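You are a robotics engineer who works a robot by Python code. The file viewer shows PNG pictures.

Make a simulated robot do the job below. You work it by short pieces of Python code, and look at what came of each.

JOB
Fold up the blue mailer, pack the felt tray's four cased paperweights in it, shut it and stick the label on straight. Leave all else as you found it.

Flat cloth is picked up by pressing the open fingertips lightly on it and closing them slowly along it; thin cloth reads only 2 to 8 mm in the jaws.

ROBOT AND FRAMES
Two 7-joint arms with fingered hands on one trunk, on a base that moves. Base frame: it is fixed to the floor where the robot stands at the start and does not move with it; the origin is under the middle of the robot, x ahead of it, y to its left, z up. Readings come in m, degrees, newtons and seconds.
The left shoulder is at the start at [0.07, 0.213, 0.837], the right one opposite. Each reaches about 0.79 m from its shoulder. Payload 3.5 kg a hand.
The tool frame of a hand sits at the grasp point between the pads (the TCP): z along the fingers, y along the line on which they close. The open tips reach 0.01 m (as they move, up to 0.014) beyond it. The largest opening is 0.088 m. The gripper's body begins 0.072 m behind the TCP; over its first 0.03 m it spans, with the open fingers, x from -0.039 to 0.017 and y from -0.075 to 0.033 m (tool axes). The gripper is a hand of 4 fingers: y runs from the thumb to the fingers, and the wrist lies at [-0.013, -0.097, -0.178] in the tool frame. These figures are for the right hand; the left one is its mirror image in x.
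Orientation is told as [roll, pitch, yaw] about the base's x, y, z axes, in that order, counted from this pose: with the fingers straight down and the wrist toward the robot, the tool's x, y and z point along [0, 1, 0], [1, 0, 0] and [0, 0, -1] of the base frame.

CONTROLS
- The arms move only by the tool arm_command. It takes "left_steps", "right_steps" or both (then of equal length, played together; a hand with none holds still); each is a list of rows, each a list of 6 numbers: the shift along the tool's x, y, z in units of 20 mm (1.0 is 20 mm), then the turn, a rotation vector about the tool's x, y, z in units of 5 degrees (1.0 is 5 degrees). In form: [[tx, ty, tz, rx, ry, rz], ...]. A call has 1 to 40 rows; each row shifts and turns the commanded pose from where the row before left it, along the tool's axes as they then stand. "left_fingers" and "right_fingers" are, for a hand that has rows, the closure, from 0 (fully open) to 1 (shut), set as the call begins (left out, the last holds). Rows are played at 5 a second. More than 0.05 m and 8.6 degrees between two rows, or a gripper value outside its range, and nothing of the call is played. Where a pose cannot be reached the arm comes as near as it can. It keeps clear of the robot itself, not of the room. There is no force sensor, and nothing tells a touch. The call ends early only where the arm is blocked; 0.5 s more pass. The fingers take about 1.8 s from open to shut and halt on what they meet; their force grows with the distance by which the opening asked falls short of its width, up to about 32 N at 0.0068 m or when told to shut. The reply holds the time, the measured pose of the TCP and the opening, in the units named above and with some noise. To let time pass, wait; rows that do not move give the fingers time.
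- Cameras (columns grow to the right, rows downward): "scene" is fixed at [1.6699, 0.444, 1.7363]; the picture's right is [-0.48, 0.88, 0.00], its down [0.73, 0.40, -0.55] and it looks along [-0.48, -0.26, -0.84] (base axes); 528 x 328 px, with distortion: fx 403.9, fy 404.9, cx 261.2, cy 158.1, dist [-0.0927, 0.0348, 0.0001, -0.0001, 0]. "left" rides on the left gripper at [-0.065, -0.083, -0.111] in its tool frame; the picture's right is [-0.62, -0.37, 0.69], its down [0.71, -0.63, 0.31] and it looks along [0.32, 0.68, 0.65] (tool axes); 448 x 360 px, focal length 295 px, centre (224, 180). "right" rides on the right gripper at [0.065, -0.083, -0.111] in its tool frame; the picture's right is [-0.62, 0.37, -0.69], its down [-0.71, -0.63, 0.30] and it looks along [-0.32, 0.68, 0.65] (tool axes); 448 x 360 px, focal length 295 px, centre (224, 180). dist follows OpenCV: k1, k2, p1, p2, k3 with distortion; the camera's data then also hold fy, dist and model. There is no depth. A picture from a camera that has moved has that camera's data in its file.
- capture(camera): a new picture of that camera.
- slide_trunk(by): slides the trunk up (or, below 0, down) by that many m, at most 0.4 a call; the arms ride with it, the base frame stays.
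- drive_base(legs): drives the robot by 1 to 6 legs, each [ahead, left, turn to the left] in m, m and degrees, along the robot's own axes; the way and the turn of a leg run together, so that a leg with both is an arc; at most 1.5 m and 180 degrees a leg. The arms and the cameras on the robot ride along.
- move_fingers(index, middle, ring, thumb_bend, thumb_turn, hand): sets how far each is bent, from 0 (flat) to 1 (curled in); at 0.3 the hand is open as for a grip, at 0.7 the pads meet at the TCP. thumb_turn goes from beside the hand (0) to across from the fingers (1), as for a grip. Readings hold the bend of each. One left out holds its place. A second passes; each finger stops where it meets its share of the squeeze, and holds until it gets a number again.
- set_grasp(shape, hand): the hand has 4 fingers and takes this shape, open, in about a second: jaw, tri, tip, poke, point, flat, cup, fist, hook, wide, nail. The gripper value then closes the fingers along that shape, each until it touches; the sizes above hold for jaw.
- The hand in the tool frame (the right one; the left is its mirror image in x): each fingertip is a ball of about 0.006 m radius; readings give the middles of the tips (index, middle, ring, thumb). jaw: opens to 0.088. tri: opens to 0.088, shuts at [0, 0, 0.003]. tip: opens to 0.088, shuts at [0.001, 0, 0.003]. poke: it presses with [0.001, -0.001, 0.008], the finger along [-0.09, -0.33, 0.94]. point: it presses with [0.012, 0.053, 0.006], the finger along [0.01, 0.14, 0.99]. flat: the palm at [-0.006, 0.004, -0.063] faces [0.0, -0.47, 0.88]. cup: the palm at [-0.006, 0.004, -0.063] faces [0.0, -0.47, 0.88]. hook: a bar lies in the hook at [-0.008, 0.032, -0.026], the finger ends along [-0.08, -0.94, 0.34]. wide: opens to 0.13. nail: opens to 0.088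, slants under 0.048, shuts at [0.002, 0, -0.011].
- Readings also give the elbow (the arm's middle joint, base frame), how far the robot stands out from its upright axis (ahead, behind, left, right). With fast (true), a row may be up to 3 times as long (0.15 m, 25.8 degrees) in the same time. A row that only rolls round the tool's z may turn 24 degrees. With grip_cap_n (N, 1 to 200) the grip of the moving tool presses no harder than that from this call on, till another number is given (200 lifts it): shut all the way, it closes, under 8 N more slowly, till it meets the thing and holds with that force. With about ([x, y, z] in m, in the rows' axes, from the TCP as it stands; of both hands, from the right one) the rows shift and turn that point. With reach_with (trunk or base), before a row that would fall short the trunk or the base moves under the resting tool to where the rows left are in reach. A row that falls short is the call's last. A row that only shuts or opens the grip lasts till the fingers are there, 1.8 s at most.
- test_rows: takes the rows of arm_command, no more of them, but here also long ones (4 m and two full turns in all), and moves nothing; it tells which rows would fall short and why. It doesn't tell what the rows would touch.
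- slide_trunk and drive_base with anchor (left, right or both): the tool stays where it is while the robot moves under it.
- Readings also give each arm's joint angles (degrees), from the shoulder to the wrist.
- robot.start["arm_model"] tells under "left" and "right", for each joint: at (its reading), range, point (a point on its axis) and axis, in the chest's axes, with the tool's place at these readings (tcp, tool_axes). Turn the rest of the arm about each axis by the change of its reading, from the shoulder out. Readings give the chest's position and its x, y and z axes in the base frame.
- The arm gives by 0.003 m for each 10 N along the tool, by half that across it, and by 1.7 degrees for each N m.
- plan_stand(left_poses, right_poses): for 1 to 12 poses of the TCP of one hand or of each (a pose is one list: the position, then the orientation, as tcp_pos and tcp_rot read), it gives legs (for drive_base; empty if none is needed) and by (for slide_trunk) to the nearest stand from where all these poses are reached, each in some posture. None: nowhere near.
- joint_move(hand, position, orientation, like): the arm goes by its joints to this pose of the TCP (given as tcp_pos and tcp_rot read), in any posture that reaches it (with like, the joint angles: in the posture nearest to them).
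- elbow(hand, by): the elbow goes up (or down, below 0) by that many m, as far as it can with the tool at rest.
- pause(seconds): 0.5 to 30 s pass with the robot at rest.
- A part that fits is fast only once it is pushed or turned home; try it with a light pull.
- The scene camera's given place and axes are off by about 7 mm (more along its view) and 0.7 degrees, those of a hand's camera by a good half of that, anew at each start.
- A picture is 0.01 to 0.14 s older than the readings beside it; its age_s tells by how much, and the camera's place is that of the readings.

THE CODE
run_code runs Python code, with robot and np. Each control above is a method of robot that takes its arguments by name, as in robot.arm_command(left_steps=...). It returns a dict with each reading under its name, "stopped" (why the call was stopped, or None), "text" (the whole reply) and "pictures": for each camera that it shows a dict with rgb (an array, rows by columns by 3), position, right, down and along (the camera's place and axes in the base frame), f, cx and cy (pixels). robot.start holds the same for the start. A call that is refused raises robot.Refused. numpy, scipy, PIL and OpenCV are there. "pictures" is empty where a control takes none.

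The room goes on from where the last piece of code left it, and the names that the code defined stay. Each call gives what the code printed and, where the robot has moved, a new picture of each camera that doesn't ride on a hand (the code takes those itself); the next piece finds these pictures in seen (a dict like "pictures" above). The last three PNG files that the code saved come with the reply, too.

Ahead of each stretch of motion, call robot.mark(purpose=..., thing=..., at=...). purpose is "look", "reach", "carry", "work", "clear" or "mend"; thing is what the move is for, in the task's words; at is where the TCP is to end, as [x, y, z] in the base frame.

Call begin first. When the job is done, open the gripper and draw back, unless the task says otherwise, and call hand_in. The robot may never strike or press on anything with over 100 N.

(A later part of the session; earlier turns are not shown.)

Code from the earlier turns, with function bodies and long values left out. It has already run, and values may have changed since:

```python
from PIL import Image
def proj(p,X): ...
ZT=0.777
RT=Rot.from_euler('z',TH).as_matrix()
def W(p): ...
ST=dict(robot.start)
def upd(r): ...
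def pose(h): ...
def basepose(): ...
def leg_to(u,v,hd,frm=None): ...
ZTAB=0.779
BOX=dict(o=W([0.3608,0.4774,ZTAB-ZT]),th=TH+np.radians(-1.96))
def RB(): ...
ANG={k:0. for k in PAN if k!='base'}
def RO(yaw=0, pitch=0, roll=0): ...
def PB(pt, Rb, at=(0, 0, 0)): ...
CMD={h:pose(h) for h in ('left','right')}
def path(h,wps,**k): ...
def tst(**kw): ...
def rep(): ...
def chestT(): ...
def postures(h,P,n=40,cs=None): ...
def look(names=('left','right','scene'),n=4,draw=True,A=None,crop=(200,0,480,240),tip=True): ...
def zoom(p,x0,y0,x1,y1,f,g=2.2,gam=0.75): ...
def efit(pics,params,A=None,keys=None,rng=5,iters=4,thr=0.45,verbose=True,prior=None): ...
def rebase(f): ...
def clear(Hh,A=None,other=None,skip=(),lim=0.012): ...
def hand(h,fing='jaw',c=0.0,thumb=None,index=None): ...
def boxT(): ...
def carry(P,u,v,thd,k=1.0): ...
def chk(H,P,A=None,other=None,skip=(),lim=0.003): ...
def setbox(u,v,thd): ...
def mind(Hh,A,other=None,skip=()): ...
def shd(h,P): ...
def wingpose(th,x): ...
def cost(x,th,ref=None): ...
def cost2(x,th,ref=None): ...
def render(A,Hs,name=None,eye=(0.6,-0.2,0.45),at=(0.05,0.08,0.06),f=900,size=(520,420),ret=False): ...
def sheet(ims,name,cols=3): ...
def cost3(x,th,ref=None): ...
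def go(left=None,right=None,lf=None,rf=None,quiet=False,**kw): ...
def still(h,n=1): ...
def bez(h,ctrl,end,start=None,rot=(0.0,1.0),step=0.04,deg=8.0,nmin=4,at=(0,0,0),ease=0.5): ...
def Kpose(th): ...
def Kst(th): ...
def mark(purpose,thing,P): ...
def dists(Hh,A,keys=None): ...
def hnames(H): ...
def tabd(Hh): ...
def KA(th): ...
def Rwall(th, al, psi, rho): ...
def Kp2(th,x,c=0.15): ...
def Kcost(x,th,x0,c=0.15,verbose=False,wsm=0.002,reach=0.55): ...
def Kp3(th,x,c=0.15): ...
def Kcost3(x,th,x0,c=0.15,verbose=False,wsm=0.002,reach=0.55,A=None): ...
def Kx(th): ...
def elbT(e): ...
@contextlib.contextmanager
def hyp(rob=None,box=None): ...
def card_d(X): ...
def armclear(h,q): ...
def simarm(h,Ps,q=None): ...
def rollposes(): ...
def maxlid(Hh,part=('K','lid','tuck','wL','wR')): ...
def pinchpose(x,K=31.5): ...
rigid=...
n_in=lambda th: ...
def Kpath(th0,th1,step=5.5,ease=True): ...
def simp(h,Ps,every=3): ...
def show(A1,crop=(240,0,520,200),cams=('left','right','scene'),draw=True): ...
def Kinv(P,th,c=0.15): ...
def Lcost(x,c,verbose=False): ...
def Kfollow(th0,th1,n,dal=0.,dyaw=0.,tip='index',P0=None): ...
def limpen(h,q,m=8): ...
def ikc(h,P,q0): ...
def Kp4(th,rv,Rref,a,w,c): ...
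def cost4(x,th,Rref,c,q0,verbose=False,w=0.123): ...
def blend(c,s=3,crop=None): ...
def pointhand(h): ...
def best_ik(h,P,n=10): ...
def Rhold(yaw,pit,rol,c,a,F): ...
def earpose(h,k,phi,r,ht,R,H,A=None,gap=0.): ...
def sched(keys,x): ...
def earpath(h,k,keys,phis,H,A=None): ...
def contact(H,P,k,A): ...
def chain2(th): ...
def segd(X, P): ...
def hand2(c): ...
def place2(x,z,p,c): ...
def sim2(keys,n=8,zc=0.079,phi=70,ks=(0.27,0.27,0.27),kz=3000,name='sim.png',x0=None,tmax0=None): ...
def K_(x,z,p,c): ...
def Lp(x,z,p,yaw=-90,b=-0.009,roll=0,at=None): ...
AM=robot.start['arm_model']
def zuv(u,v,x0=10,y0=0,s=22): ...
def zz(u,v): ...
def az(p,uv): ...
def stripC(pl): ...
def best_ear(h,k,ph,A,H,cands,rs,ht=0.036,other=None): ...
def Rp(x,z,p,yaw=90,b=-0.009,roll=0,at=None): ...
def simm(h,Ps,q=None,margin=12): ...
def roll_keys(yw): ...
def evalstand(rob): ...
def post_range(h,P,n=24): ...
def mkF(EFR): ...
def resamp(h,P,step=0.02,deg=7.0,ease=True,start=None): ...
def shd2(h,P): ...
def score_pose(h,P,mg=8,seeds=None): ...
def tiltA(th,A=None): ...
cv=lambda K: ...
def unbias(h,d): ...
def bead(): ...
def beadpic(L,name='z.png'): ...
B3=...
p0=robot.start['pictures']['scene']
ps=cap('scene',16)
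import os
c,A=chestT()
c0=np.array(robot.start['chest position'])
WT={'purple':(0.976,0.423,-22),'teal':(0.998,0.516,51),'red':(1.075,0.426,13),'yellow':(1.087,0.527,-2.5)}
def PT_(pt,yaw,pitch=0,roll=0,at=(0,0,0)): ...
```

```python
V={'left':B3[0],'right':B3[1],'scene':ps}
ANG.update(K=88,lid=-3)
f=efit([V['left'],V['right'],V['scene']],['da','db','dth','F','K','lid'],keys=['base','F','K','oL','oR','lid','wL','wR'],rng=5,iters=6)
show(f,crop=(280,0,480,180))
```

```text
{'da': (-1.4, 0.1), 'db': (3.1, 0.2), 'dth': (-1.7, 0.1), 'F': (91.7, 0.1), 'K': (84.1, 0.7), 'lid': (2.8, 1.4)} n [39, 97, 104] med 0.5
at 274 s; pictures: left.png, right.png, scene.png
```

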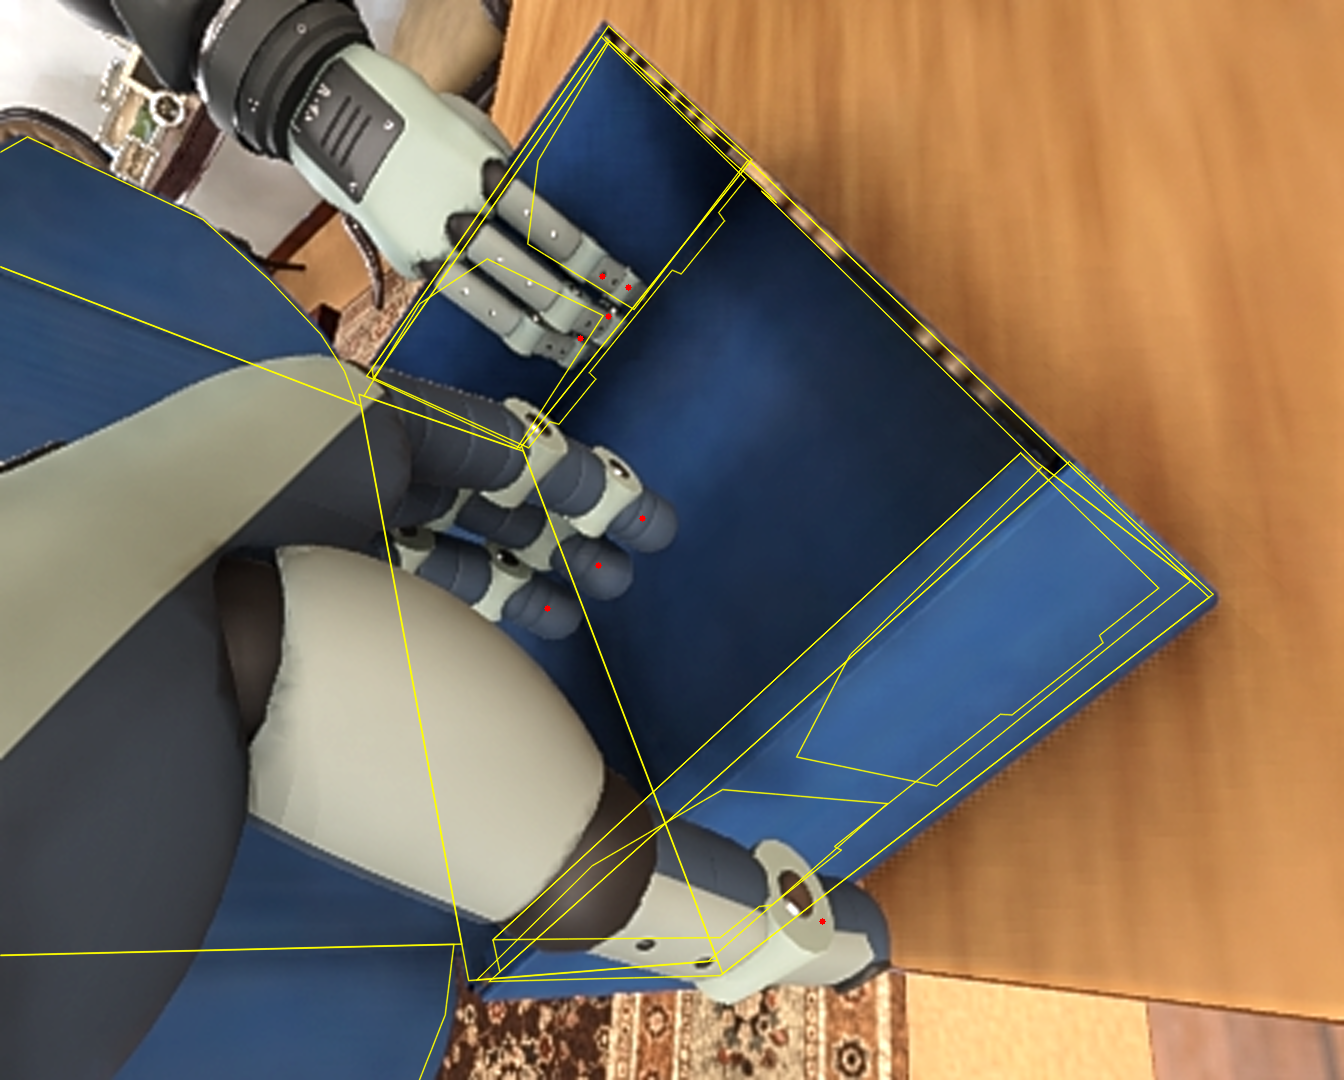

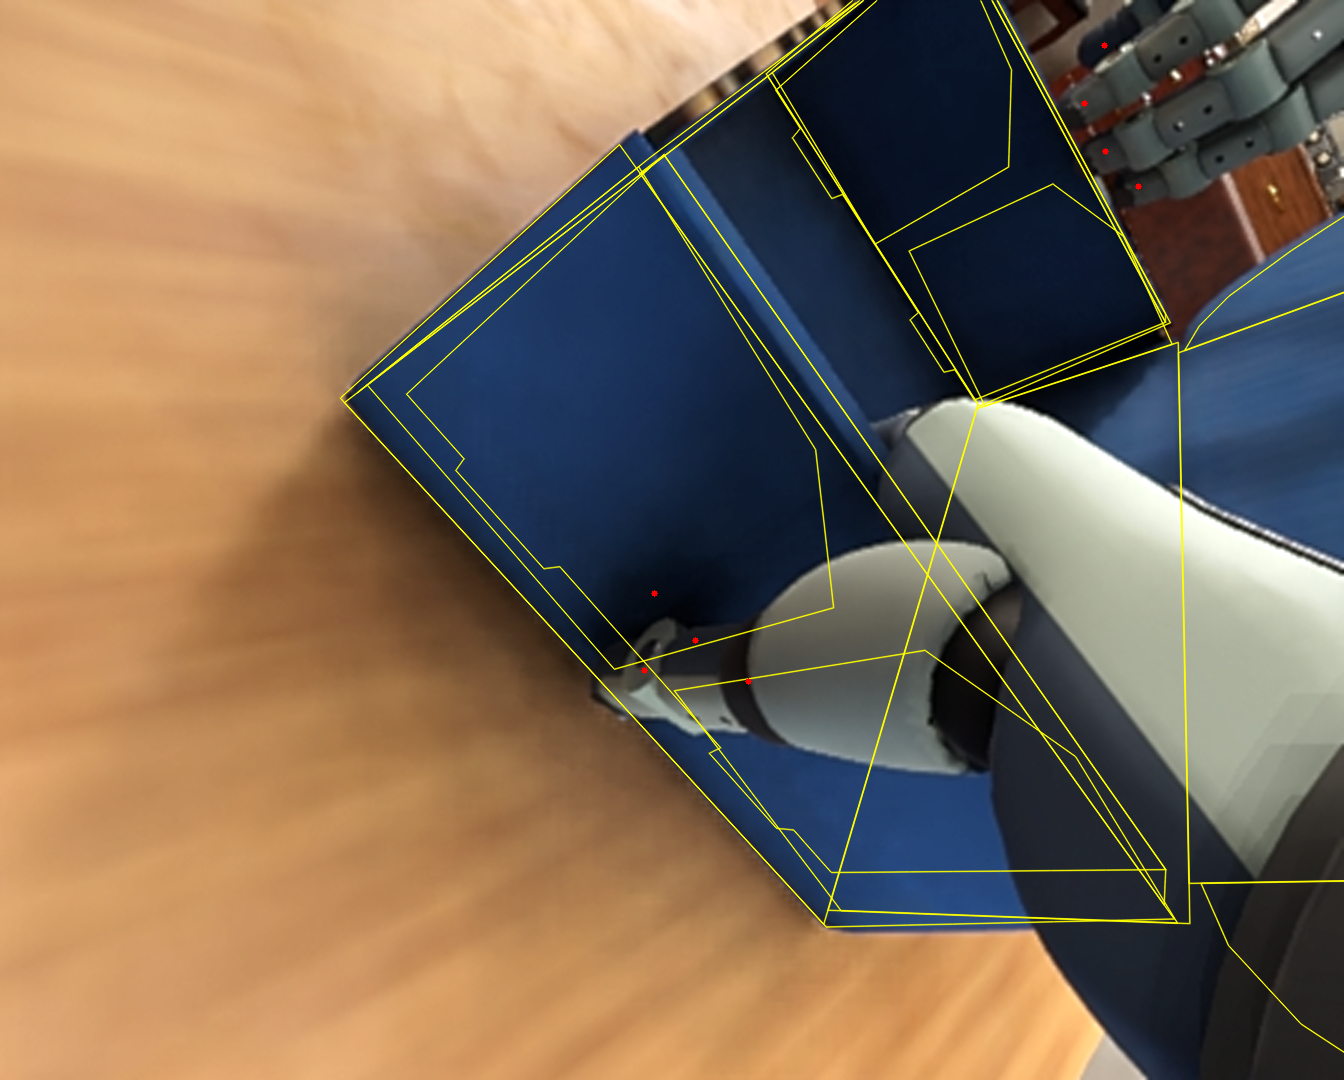

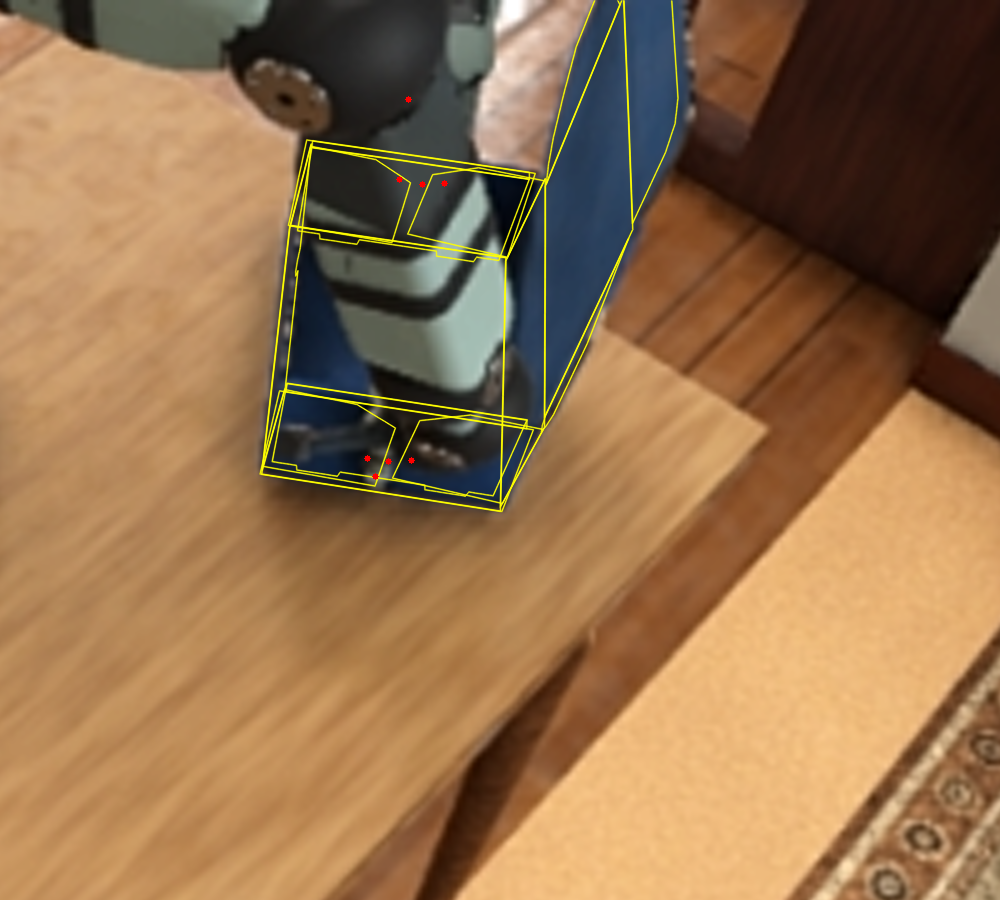

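```python
rebase({'da':-1.4,'db':2.8,'dth':-1.5});ANG.update(F=90,K=86,lid=0,oR=90,sR=90,iR=90)
Pp=PB([-0.1152,-0.006,0.054],RO(-90,0,0))
PL=path('left',[Pp],n=4,ease=True)+[Pp]*4
mark('reach','left side wall of the blue mailer',PL)
go(left=PL,lf=1.0,grip_cap_n=14)
print(ST['left_fingertips'])
```

```text
left tcp [-0.1159 -0.0075  0.0533] err mm [-0.7 -1.5 -0.7] deg [ 0.1 -0.1  0.2] gap 0.0205 bend [0.64, 0.64, 0.63, 0.57, 1.0] 
   tips [[-102.8, -12.7, 50.6], [-104.0, 1.9, 50.0], [-102.3, 15.1, 52.3], [-139.1, -7.4, 50.0]] q [95.9, 19.7, 38.7, 86.6, 5.2, -21.7, -106.6] elbow [-0.36 -0.14  0.45]
right tcp [ 0.1285 -0.0069  0.0193] err mm [0.6 0.  1.8] deg [-0.3 -0.2  0.1] gap 0.0096 bend [0.55, 0.55, 0.56, 0.32, 1.0] 
   tips [[106.0, -12.4, 16.0], [105.5, 1.3, 15.6], [105.1, 14.8, 19.2], [122.9, -6.9, 18.4]] q [98.7, 28.9, 13.2, 87.7, -18.2, -24.0, -106.3] elbow [ 0.29 -0.11  0.46]
t 276.4 chest z 1.2276
[[-0.0052, 0.0131, 0.0027], [0.0094, 0.0119, 0.0033], [0.0226, 0.0137, 0.0011], [0.0002, -0.0232, 0.0033]]
at 276 s; pictures: scene
```

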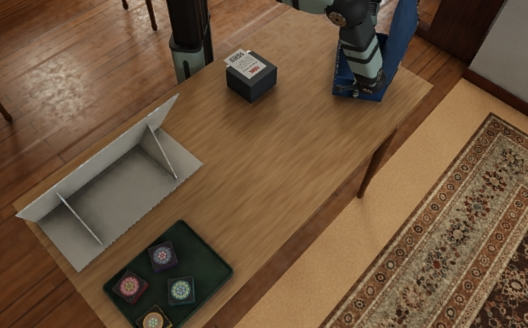

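```python
go(left=still('left',3),lf=1.0)
if ST['left_finger_gap']<0.014:
    up_=min(0.05,ST['trunk travel left (down, up)'][1]-0.004)
    mark('carry','blue mailer',W([0.74,0.375,0.02]))
    c0=np.array(ST['chest position']);e0={h:pose(h)[0]-CMD[h][0] for h in CMD}
    r=upd(robot.slide_trunk(by=float(up_)));print(r['stopped'],up_,ST['chest position'][2]-c0[2])
    for h in CMD: CMD[h]=(CMD[h][0]+[0,0,up_],CMD[h][1])
    rep();V=look(A={'dz':up_*1e3},crop=(280,0,480,180))
```

```text
left tcp [-0.1149 -0.0066  0.0555] err mm [ 0.3 -0.6  1.5] deg [ 0.  -0.1  0.1] gap 0.0032 bend [0.67, 0.7, 0.7, 0.66, 1.0] 
   tips [[-109.4, -13.9, 52.0], [-107.5, 1.8, 52.1], [-108.5, 16.8, 55.2], [-126.2, -7.4, 53.4]] q [95.8, 19.7, 38.8, 86.6, 5.2, -21.8, -106.6] elbow [-0.36 -0.13  0.45]
right tcp [ 0.1274 -0.0073  0.0192] err mm [-0.4 -0.3  1.7] deg [-0.2 -0.2  0.1] gap 0.0096 bend [0.55, 0.55, 0.56, 0.32, 1.0] 
   tips [[105.0, -12.9, 15.8], [104.5, 1.0, 15.5], [104.1, 14.5, 19.1], [121.8, -7.3, 18.3]] q [98.8, 28.8, 13.2, 87.8, -18.1, -23.9, -106.3] elbow [ 0.29 -0.11  0.46]
t 277.9 chest z 1.2276
None 0.049 0.04239999999999999
left tcp [-0.1141 -0.0069  0.1031] err mm [ 1.1 -0.9  0.1] deg [-0.1 -0.1  0.1] gap 0.0032 bend [0.67, 0.7, 0.69, 0.66, 1.0] 
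   tips [[-108.6, -14.2, 99.6], [-106.6, 1.5, 99.7], [-107.7, 16.5, 102.8], [-125.4, -7.8, 101.0]] q [96.2, 20.2, 39.6, 87.2, 6.3, -22.0, -106.8] elbow [-0.36 -0.13  0.5 ]
right tcp [ 0.1287 -0.0067  0.0667] err mm [0.9 0.3 0.2] deg [-0.3 -0.2  0.1] gap 0.0096 bend [0.55, 0.55, 0.55, 0.32, 1.0] 
   tips [[106.4, -12.3, 63.3], [105.8, 1.6, 63.0], [105.4, 15.1, 66.6], [123.1, -6.7, 65.8]] q [99.7, 28.9, 13.1, 88.5, -17.8, -24.0, -106.2] elbow [ 0.29 -0.11  0.51]
t 279.0 chest z 1.27
at 279 s; pictures: scene, left.png, right.png, scene.png
```

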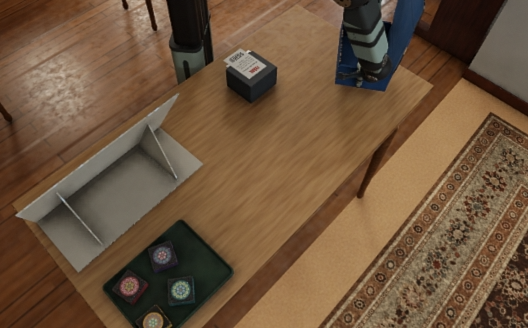

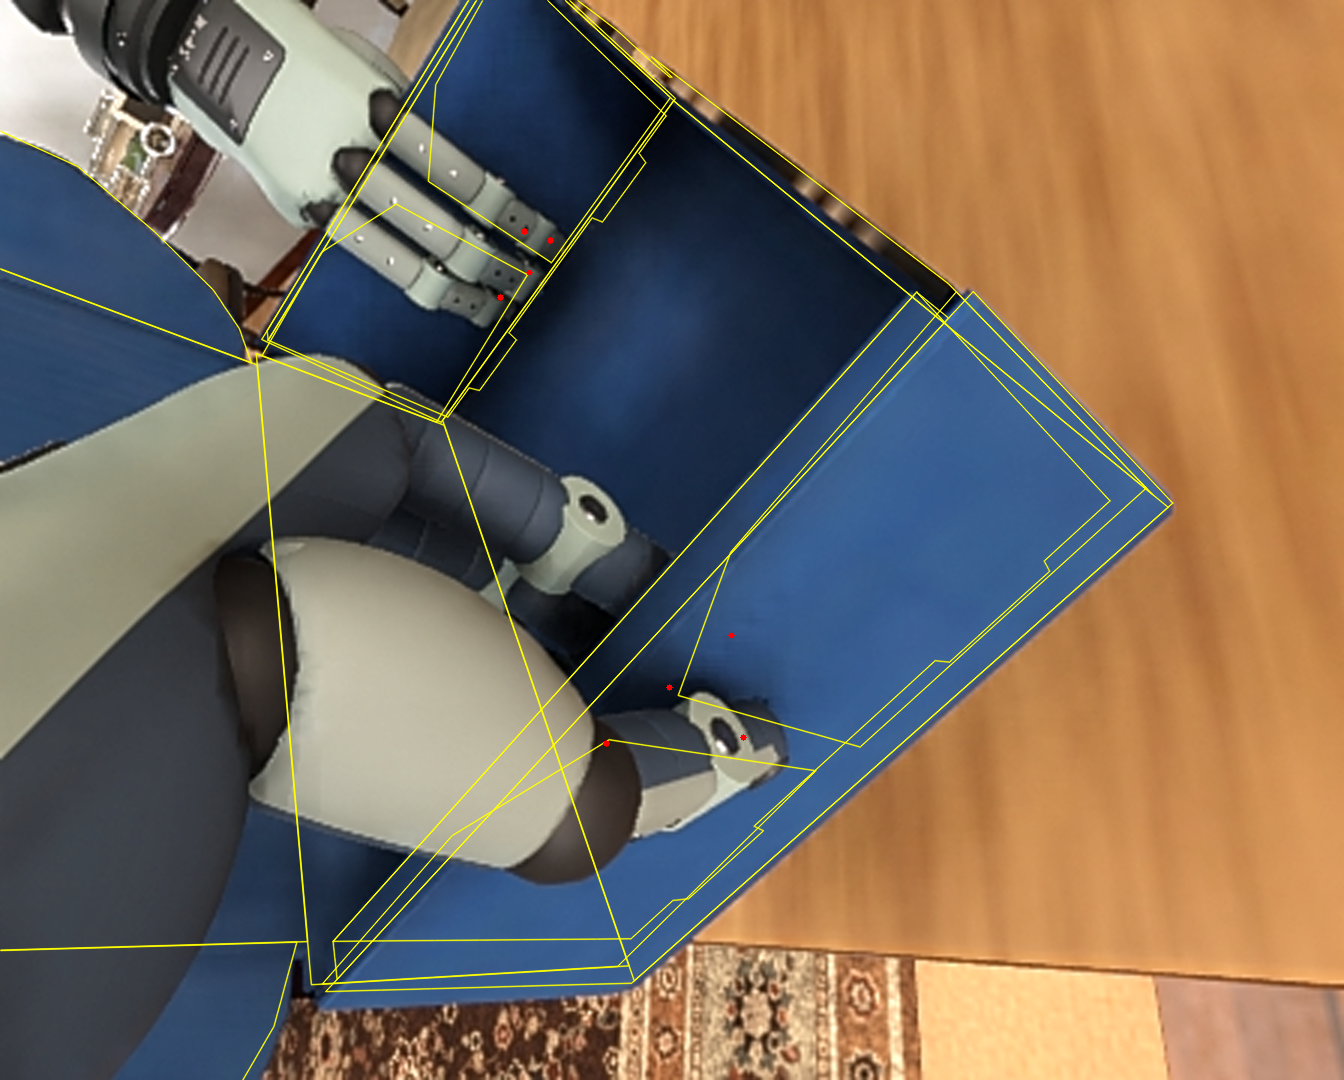

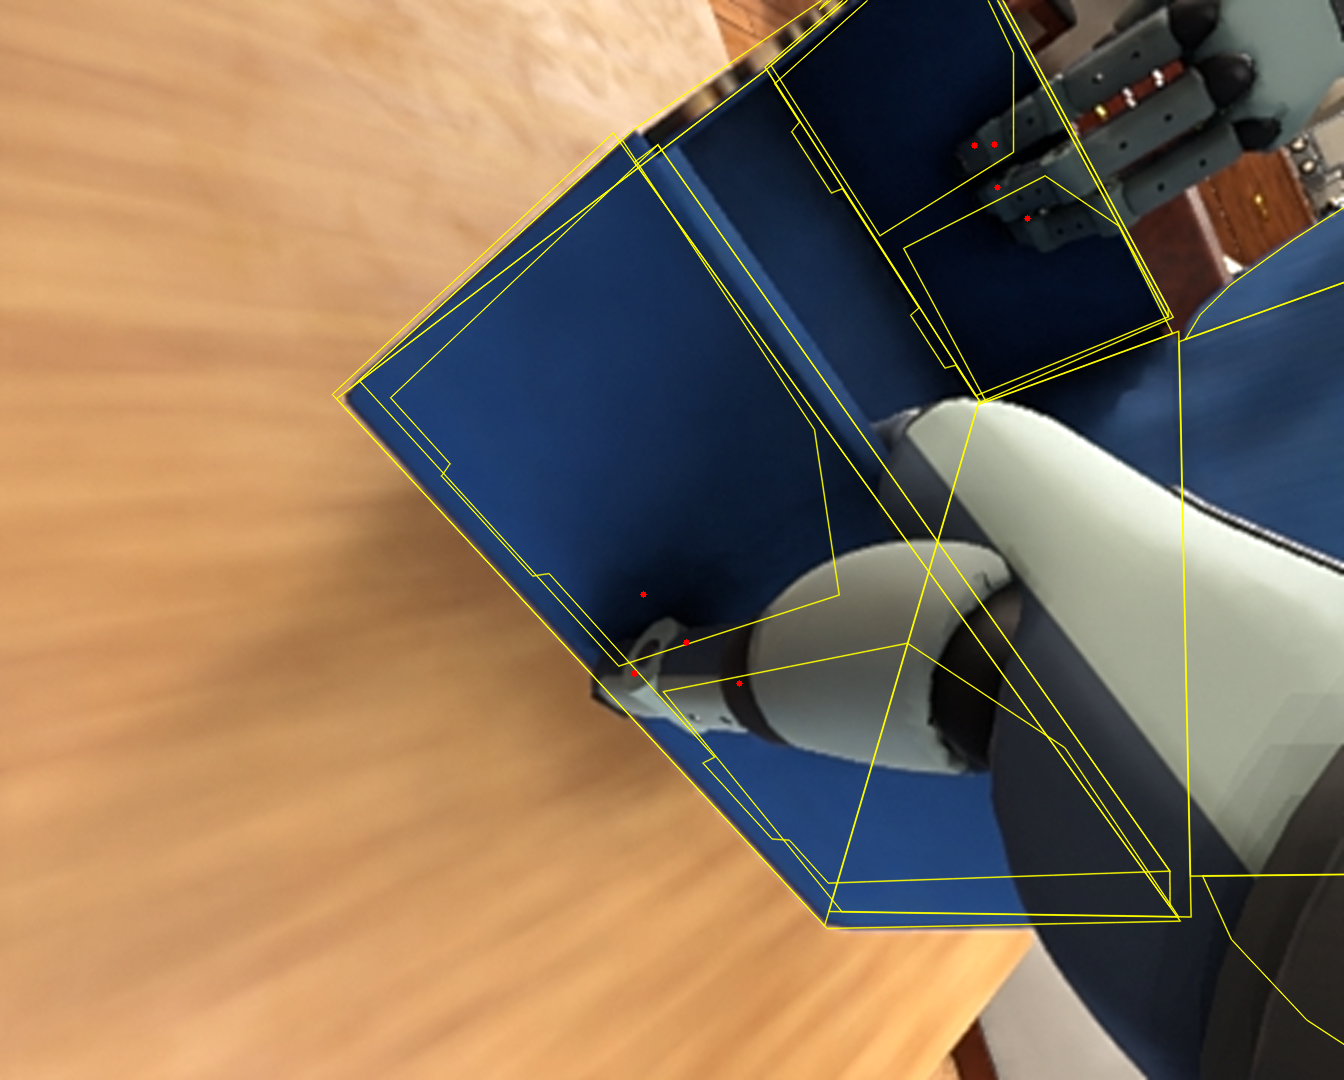

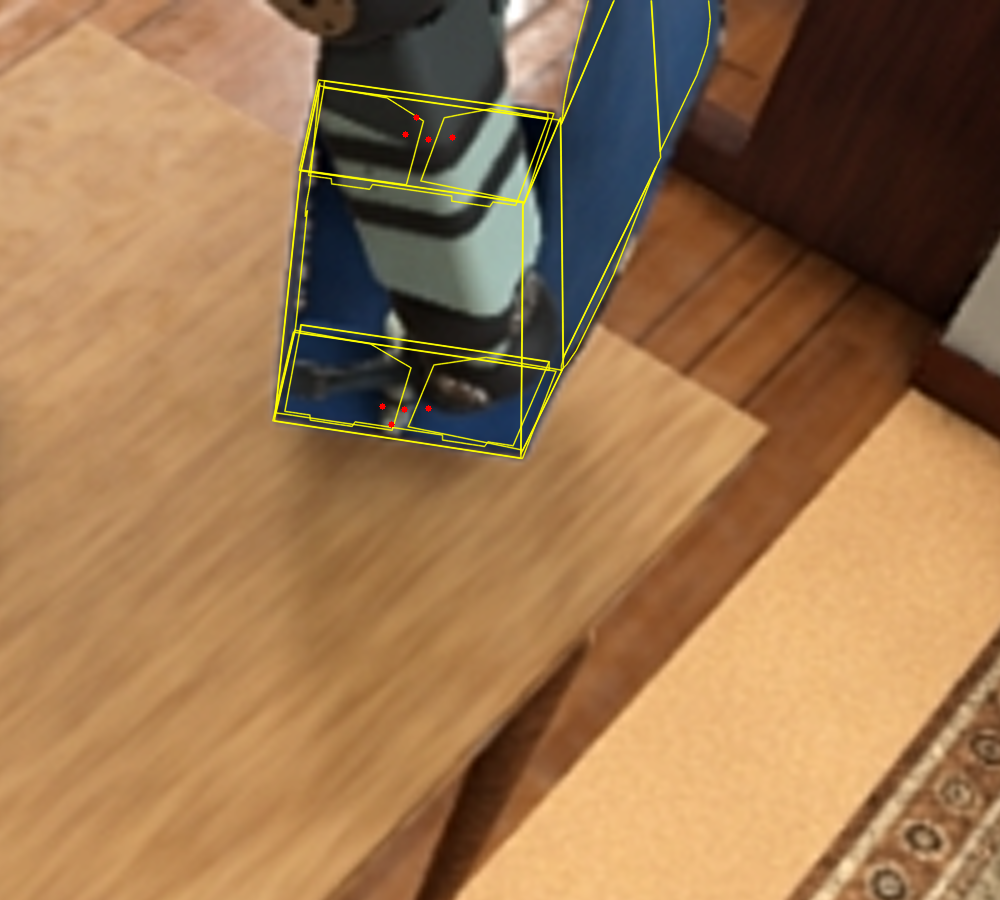

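```python
b0=list(ST['robot x, y, heading']);leg=leg_to(0.645,0.005,95);print(leg)
mark('carry','blue mailer',W([0.74,0.375,0.02]))
r=upd(robot.drive_base(legs=[leg]));print(r['stopped'],basepose())
b1=list(ST['robot x, y, heading']);Rz,t=rigid(b0,b1)
for h in CMD: CMD[h]=(Rz@CMD[h][0]+t,Rz@CMD[h][1])
BOX['o']=Rz@BOX['o']+t;BOX['th']+=np.radians(b1[2]-b0[2]);print(boxT());rep()
print(armclear('right',np.array(ST['right_joint angles'])))
V=look(A={'dz':48},crop=(120,60,400,300))
```

```text
[-0.08163202221861098, -0.2883581459398876, -32.0]
None [6.52478712e-01 4.72237966e-03 9.47000000e+01]
(np.float64(0.6805), np.float64(0.4714), np.float64(0.6))
left tcp [-0.1165 -0.0033  0.1053] err mm [-1.3  2.7  2.3] deg [-0.2 -0.1 -0. ] gap 0.0028 bend [0.68, 0.7, 0.69, 0.66, 1.0] 
   tips [[-109.7, -9.3, 101.4], [-109.0, 5.1, 101.9], [-109.6, 19.9, 104.3], [-127.8, -4.1, 103.2]] q [96.4, 20.2, 39.6, 87.3, 6.3, -22.0, -106.7] elbow [-0.36 -0.13  0.5 ]
right tcp [ 0.1257 -0.0055  0.0676] err mm [-2.1  1.4  1.1] deg [-0.4 -0.1 -0.1] gap 0.01 bend [0.55, 0.55, 0.55, 0.33, 1.0] 
   tips [[103.3, -9.9, 64.6], [102.8, 2.8, 63.9], [102.5, 16.9, 66.9], [120.1, -5.5, 66.7]] q [99.9, 29.0, 13.0, 88.6, -17.8, -24.1, -106.3] elbow [ 0.29 -0.11  0.51]
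t 281.7 chest z 1.2702
(np.float64(0.16130535276739394), array([0.97212949, 0.3697496 , 0.50937155]))
at 282 s; pictures: scene, left.png, right.png, scene.png
```

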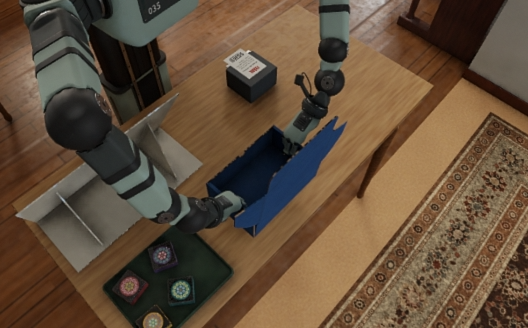

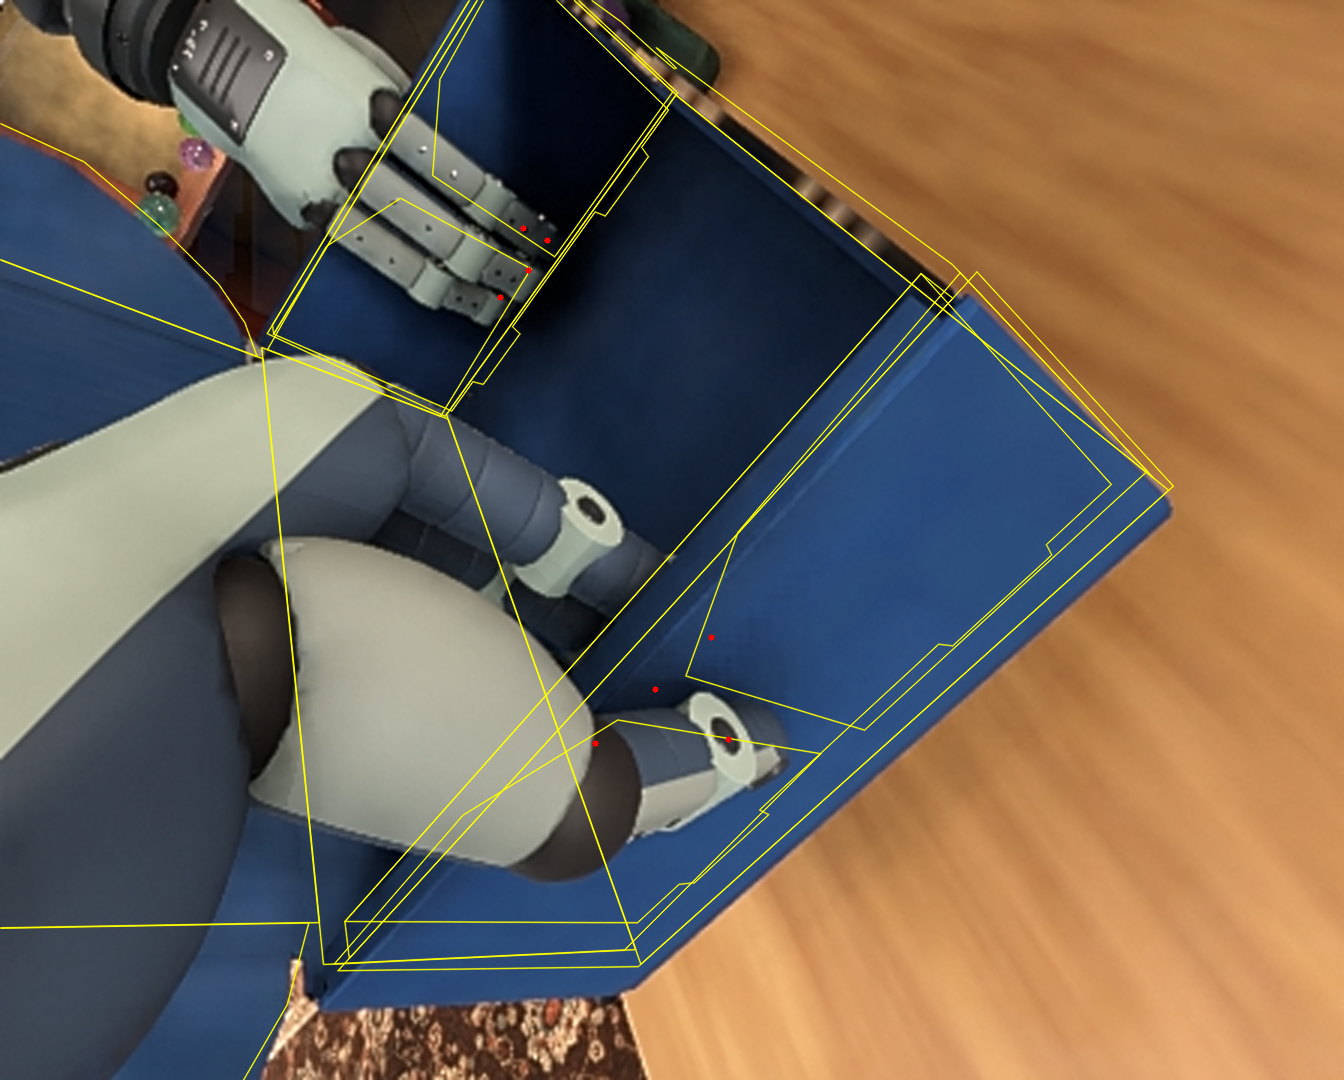

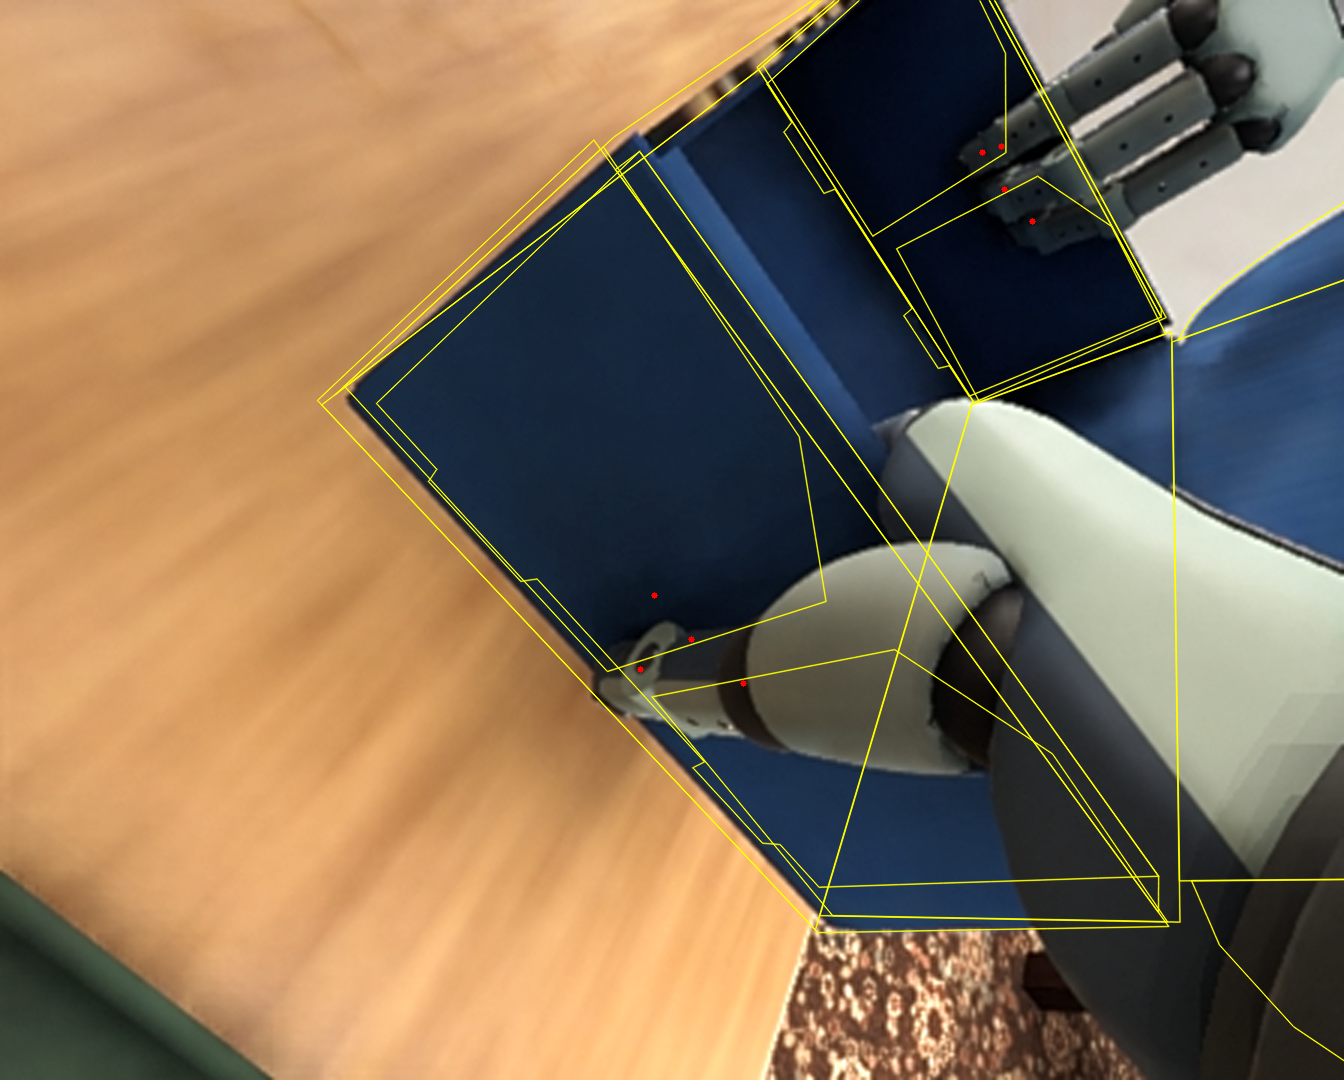

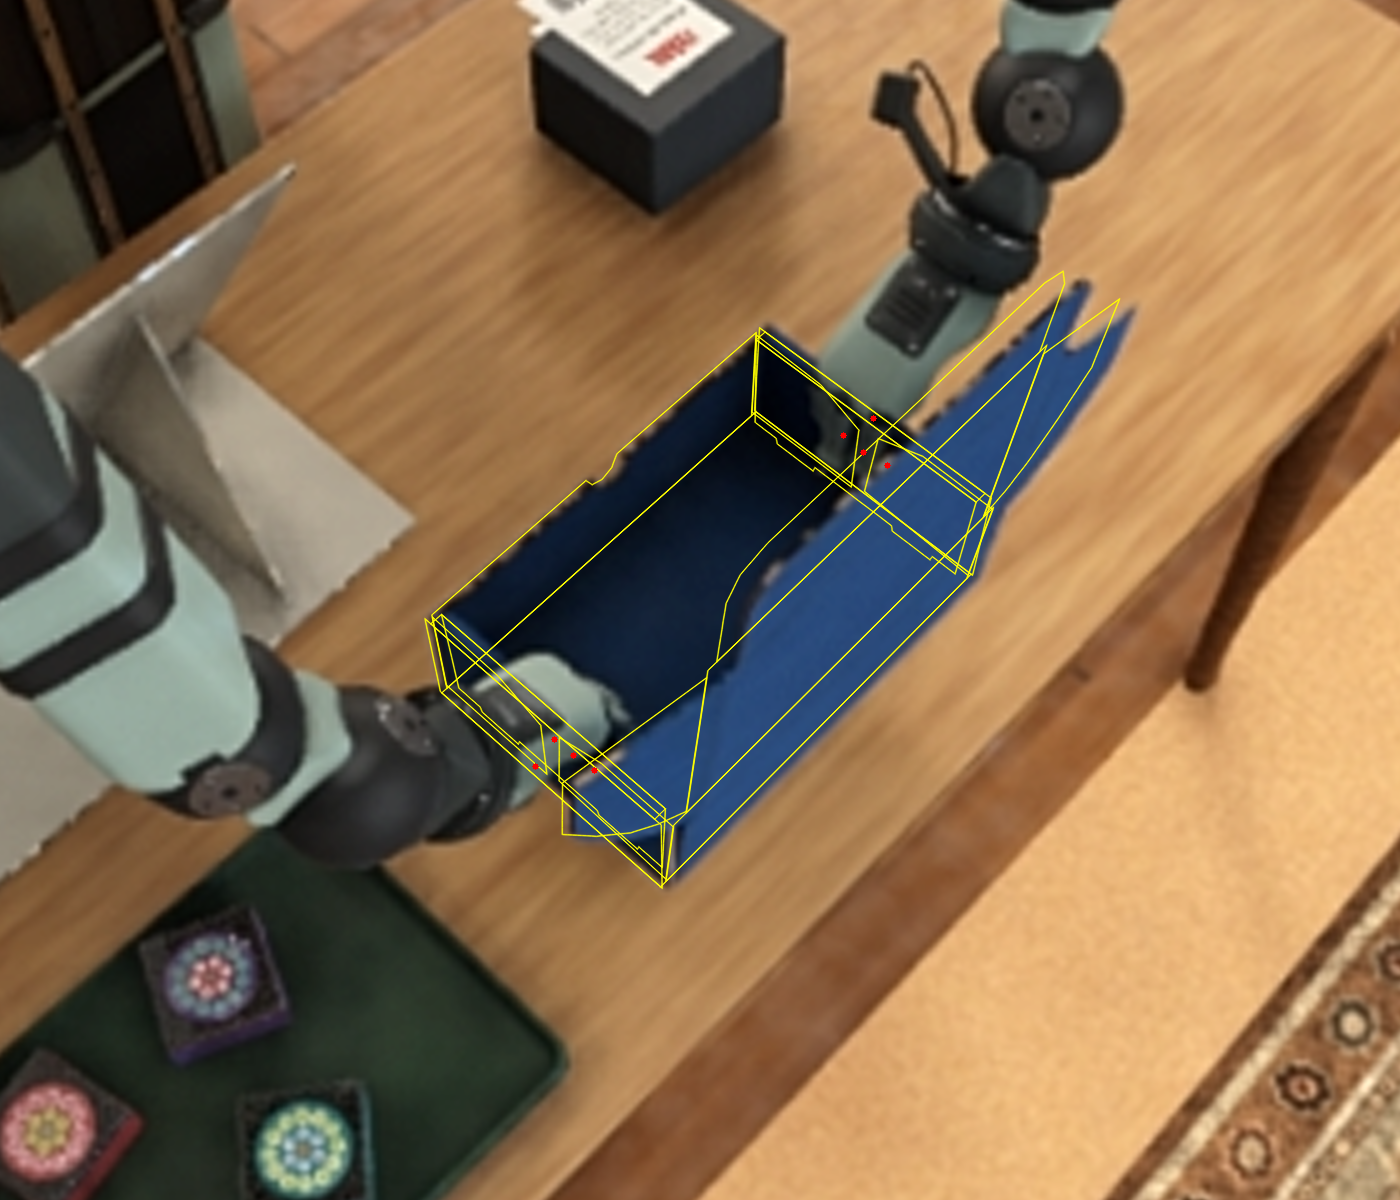

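```python
unbias('right',[-1.5,1.5,0.5]);unbias('left',[-1.3,2.3,1.5]);rebase({'da':-2.0,'db':2.0})
tu,tv,tth=0.615,0.388,0.0
n=8;s=np.arange(1,n+1)/n;kx=np.clip(s/0.85,0,1);kx=kx*kx*(3-2*kx);kz=np.clip((s-0.15)/0.85,0,1);kz=kz*kz*(3-2*kz)
PP={h:[(lambda P:(P[0]-[0,0,0.0505*z],P[1]))(carry(CMD[h],tu,tv,tth,k)) for k,z in zip(kx,kz)] for h in ('left','right')}
o=simm('right',PP['right']);print('card',[round(x[2],3) for x in o])
if tst(**PP):
    mark('carry','blue mailer',PP['right'])
    go(**PP);setbox(tu,tv,tth);rep()
    print(armclear('right',np.array(ST['right_joint angles'])))
    V=look(crop=(120,60,400,300))
```

```text
card [np.float64(0.157), np.float64(0.15), np.float64(0.137), np.float64(0.122), np.float64(0.108), np.float64(0.098), np.float64(0.095), np.float64(0.095)]
every row is in reach
left tcp [-0.1799 -0.0907  0.0545] err mm [-1.  -1.5  0.5] deg [-0.  -0.2 -0. ] gap 0.0031 bend [0.68, 0.7, 0.69, 0.66, 1.0] 
   tips [[-174.6, -96.4, 50.6], [-173.5, -83.0, 52.2], [-172.7, -67.6, 53.6], [-191.2, -91.4, 52.4]] q [93.8, 31.1, 30.1, 100.5, -0.3, -12.9, -118.1] elbow [-0.41 -0.16  0.48]
right tcp [ 0.0626 -0.0925  0.0175] err mm [-1.3  1.   1. ] deg [-0.3 -0.   0.1] gap 0.0099 bend [0.55, 0.55, 0.55, 0.33, 1.0] 
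   tips [[39.2, -98.2, 14.0], [39.7, -84.0, 13.9], [39.5, -69.5, 17.0], [57.0, -92.4, 16.6]] q [91.4, 23.0, 15.4, 99.8, -19.0, -3.6, -108.6] elbow [ 0.26 -0.1   0.47]
t 284.3 chest z 1.269
left tcp [-0.1155 -0.0072  0.0545] err mm [-1.  -1.5  0.5] deg [ 0.  -0.2 -0. ] gap 0.0031 bend [0.68, 0.7, 0.69, 0.66, 1.0] 
   tips [[-110.1, -12.8, 50.6], [-109.2, 0.6, 52.2], [-108.6, 16.0, 53.6], [-126.8, -8.0, 52.4]] q [93.8, 31.1, 30.1, 100.5, -0.3, -12.9, -118.1] elbow [-0.35 -0.08  0.48]
right tcp [ 0.127  -0.0064  0.0175] err mm [-1.3  1.   1. ] deg [-0.3 -0.   0.1] gap 0.0099 bend [0.55, 0.55, 0.55, 0.33, 1.0] 
   tips [[103.6, -12.3, 14.0], [104.0, 1.8, 13.9], [103.6, 16.3, 17.0], [121.4, -6.4, 16.6]] q [91.4, 23.0, 15.4, 99.8, -19.0, -3.6, -108.6] elbow [ 0.32 -0.01  0.47]
t 284.3 chest z 1.269
(np.float64(0.09667443272065372), array([0.93964184, 0.37954133, 0.47042077]))
at 284 s; pictures: scene, left.png, right.png, scene.png
```

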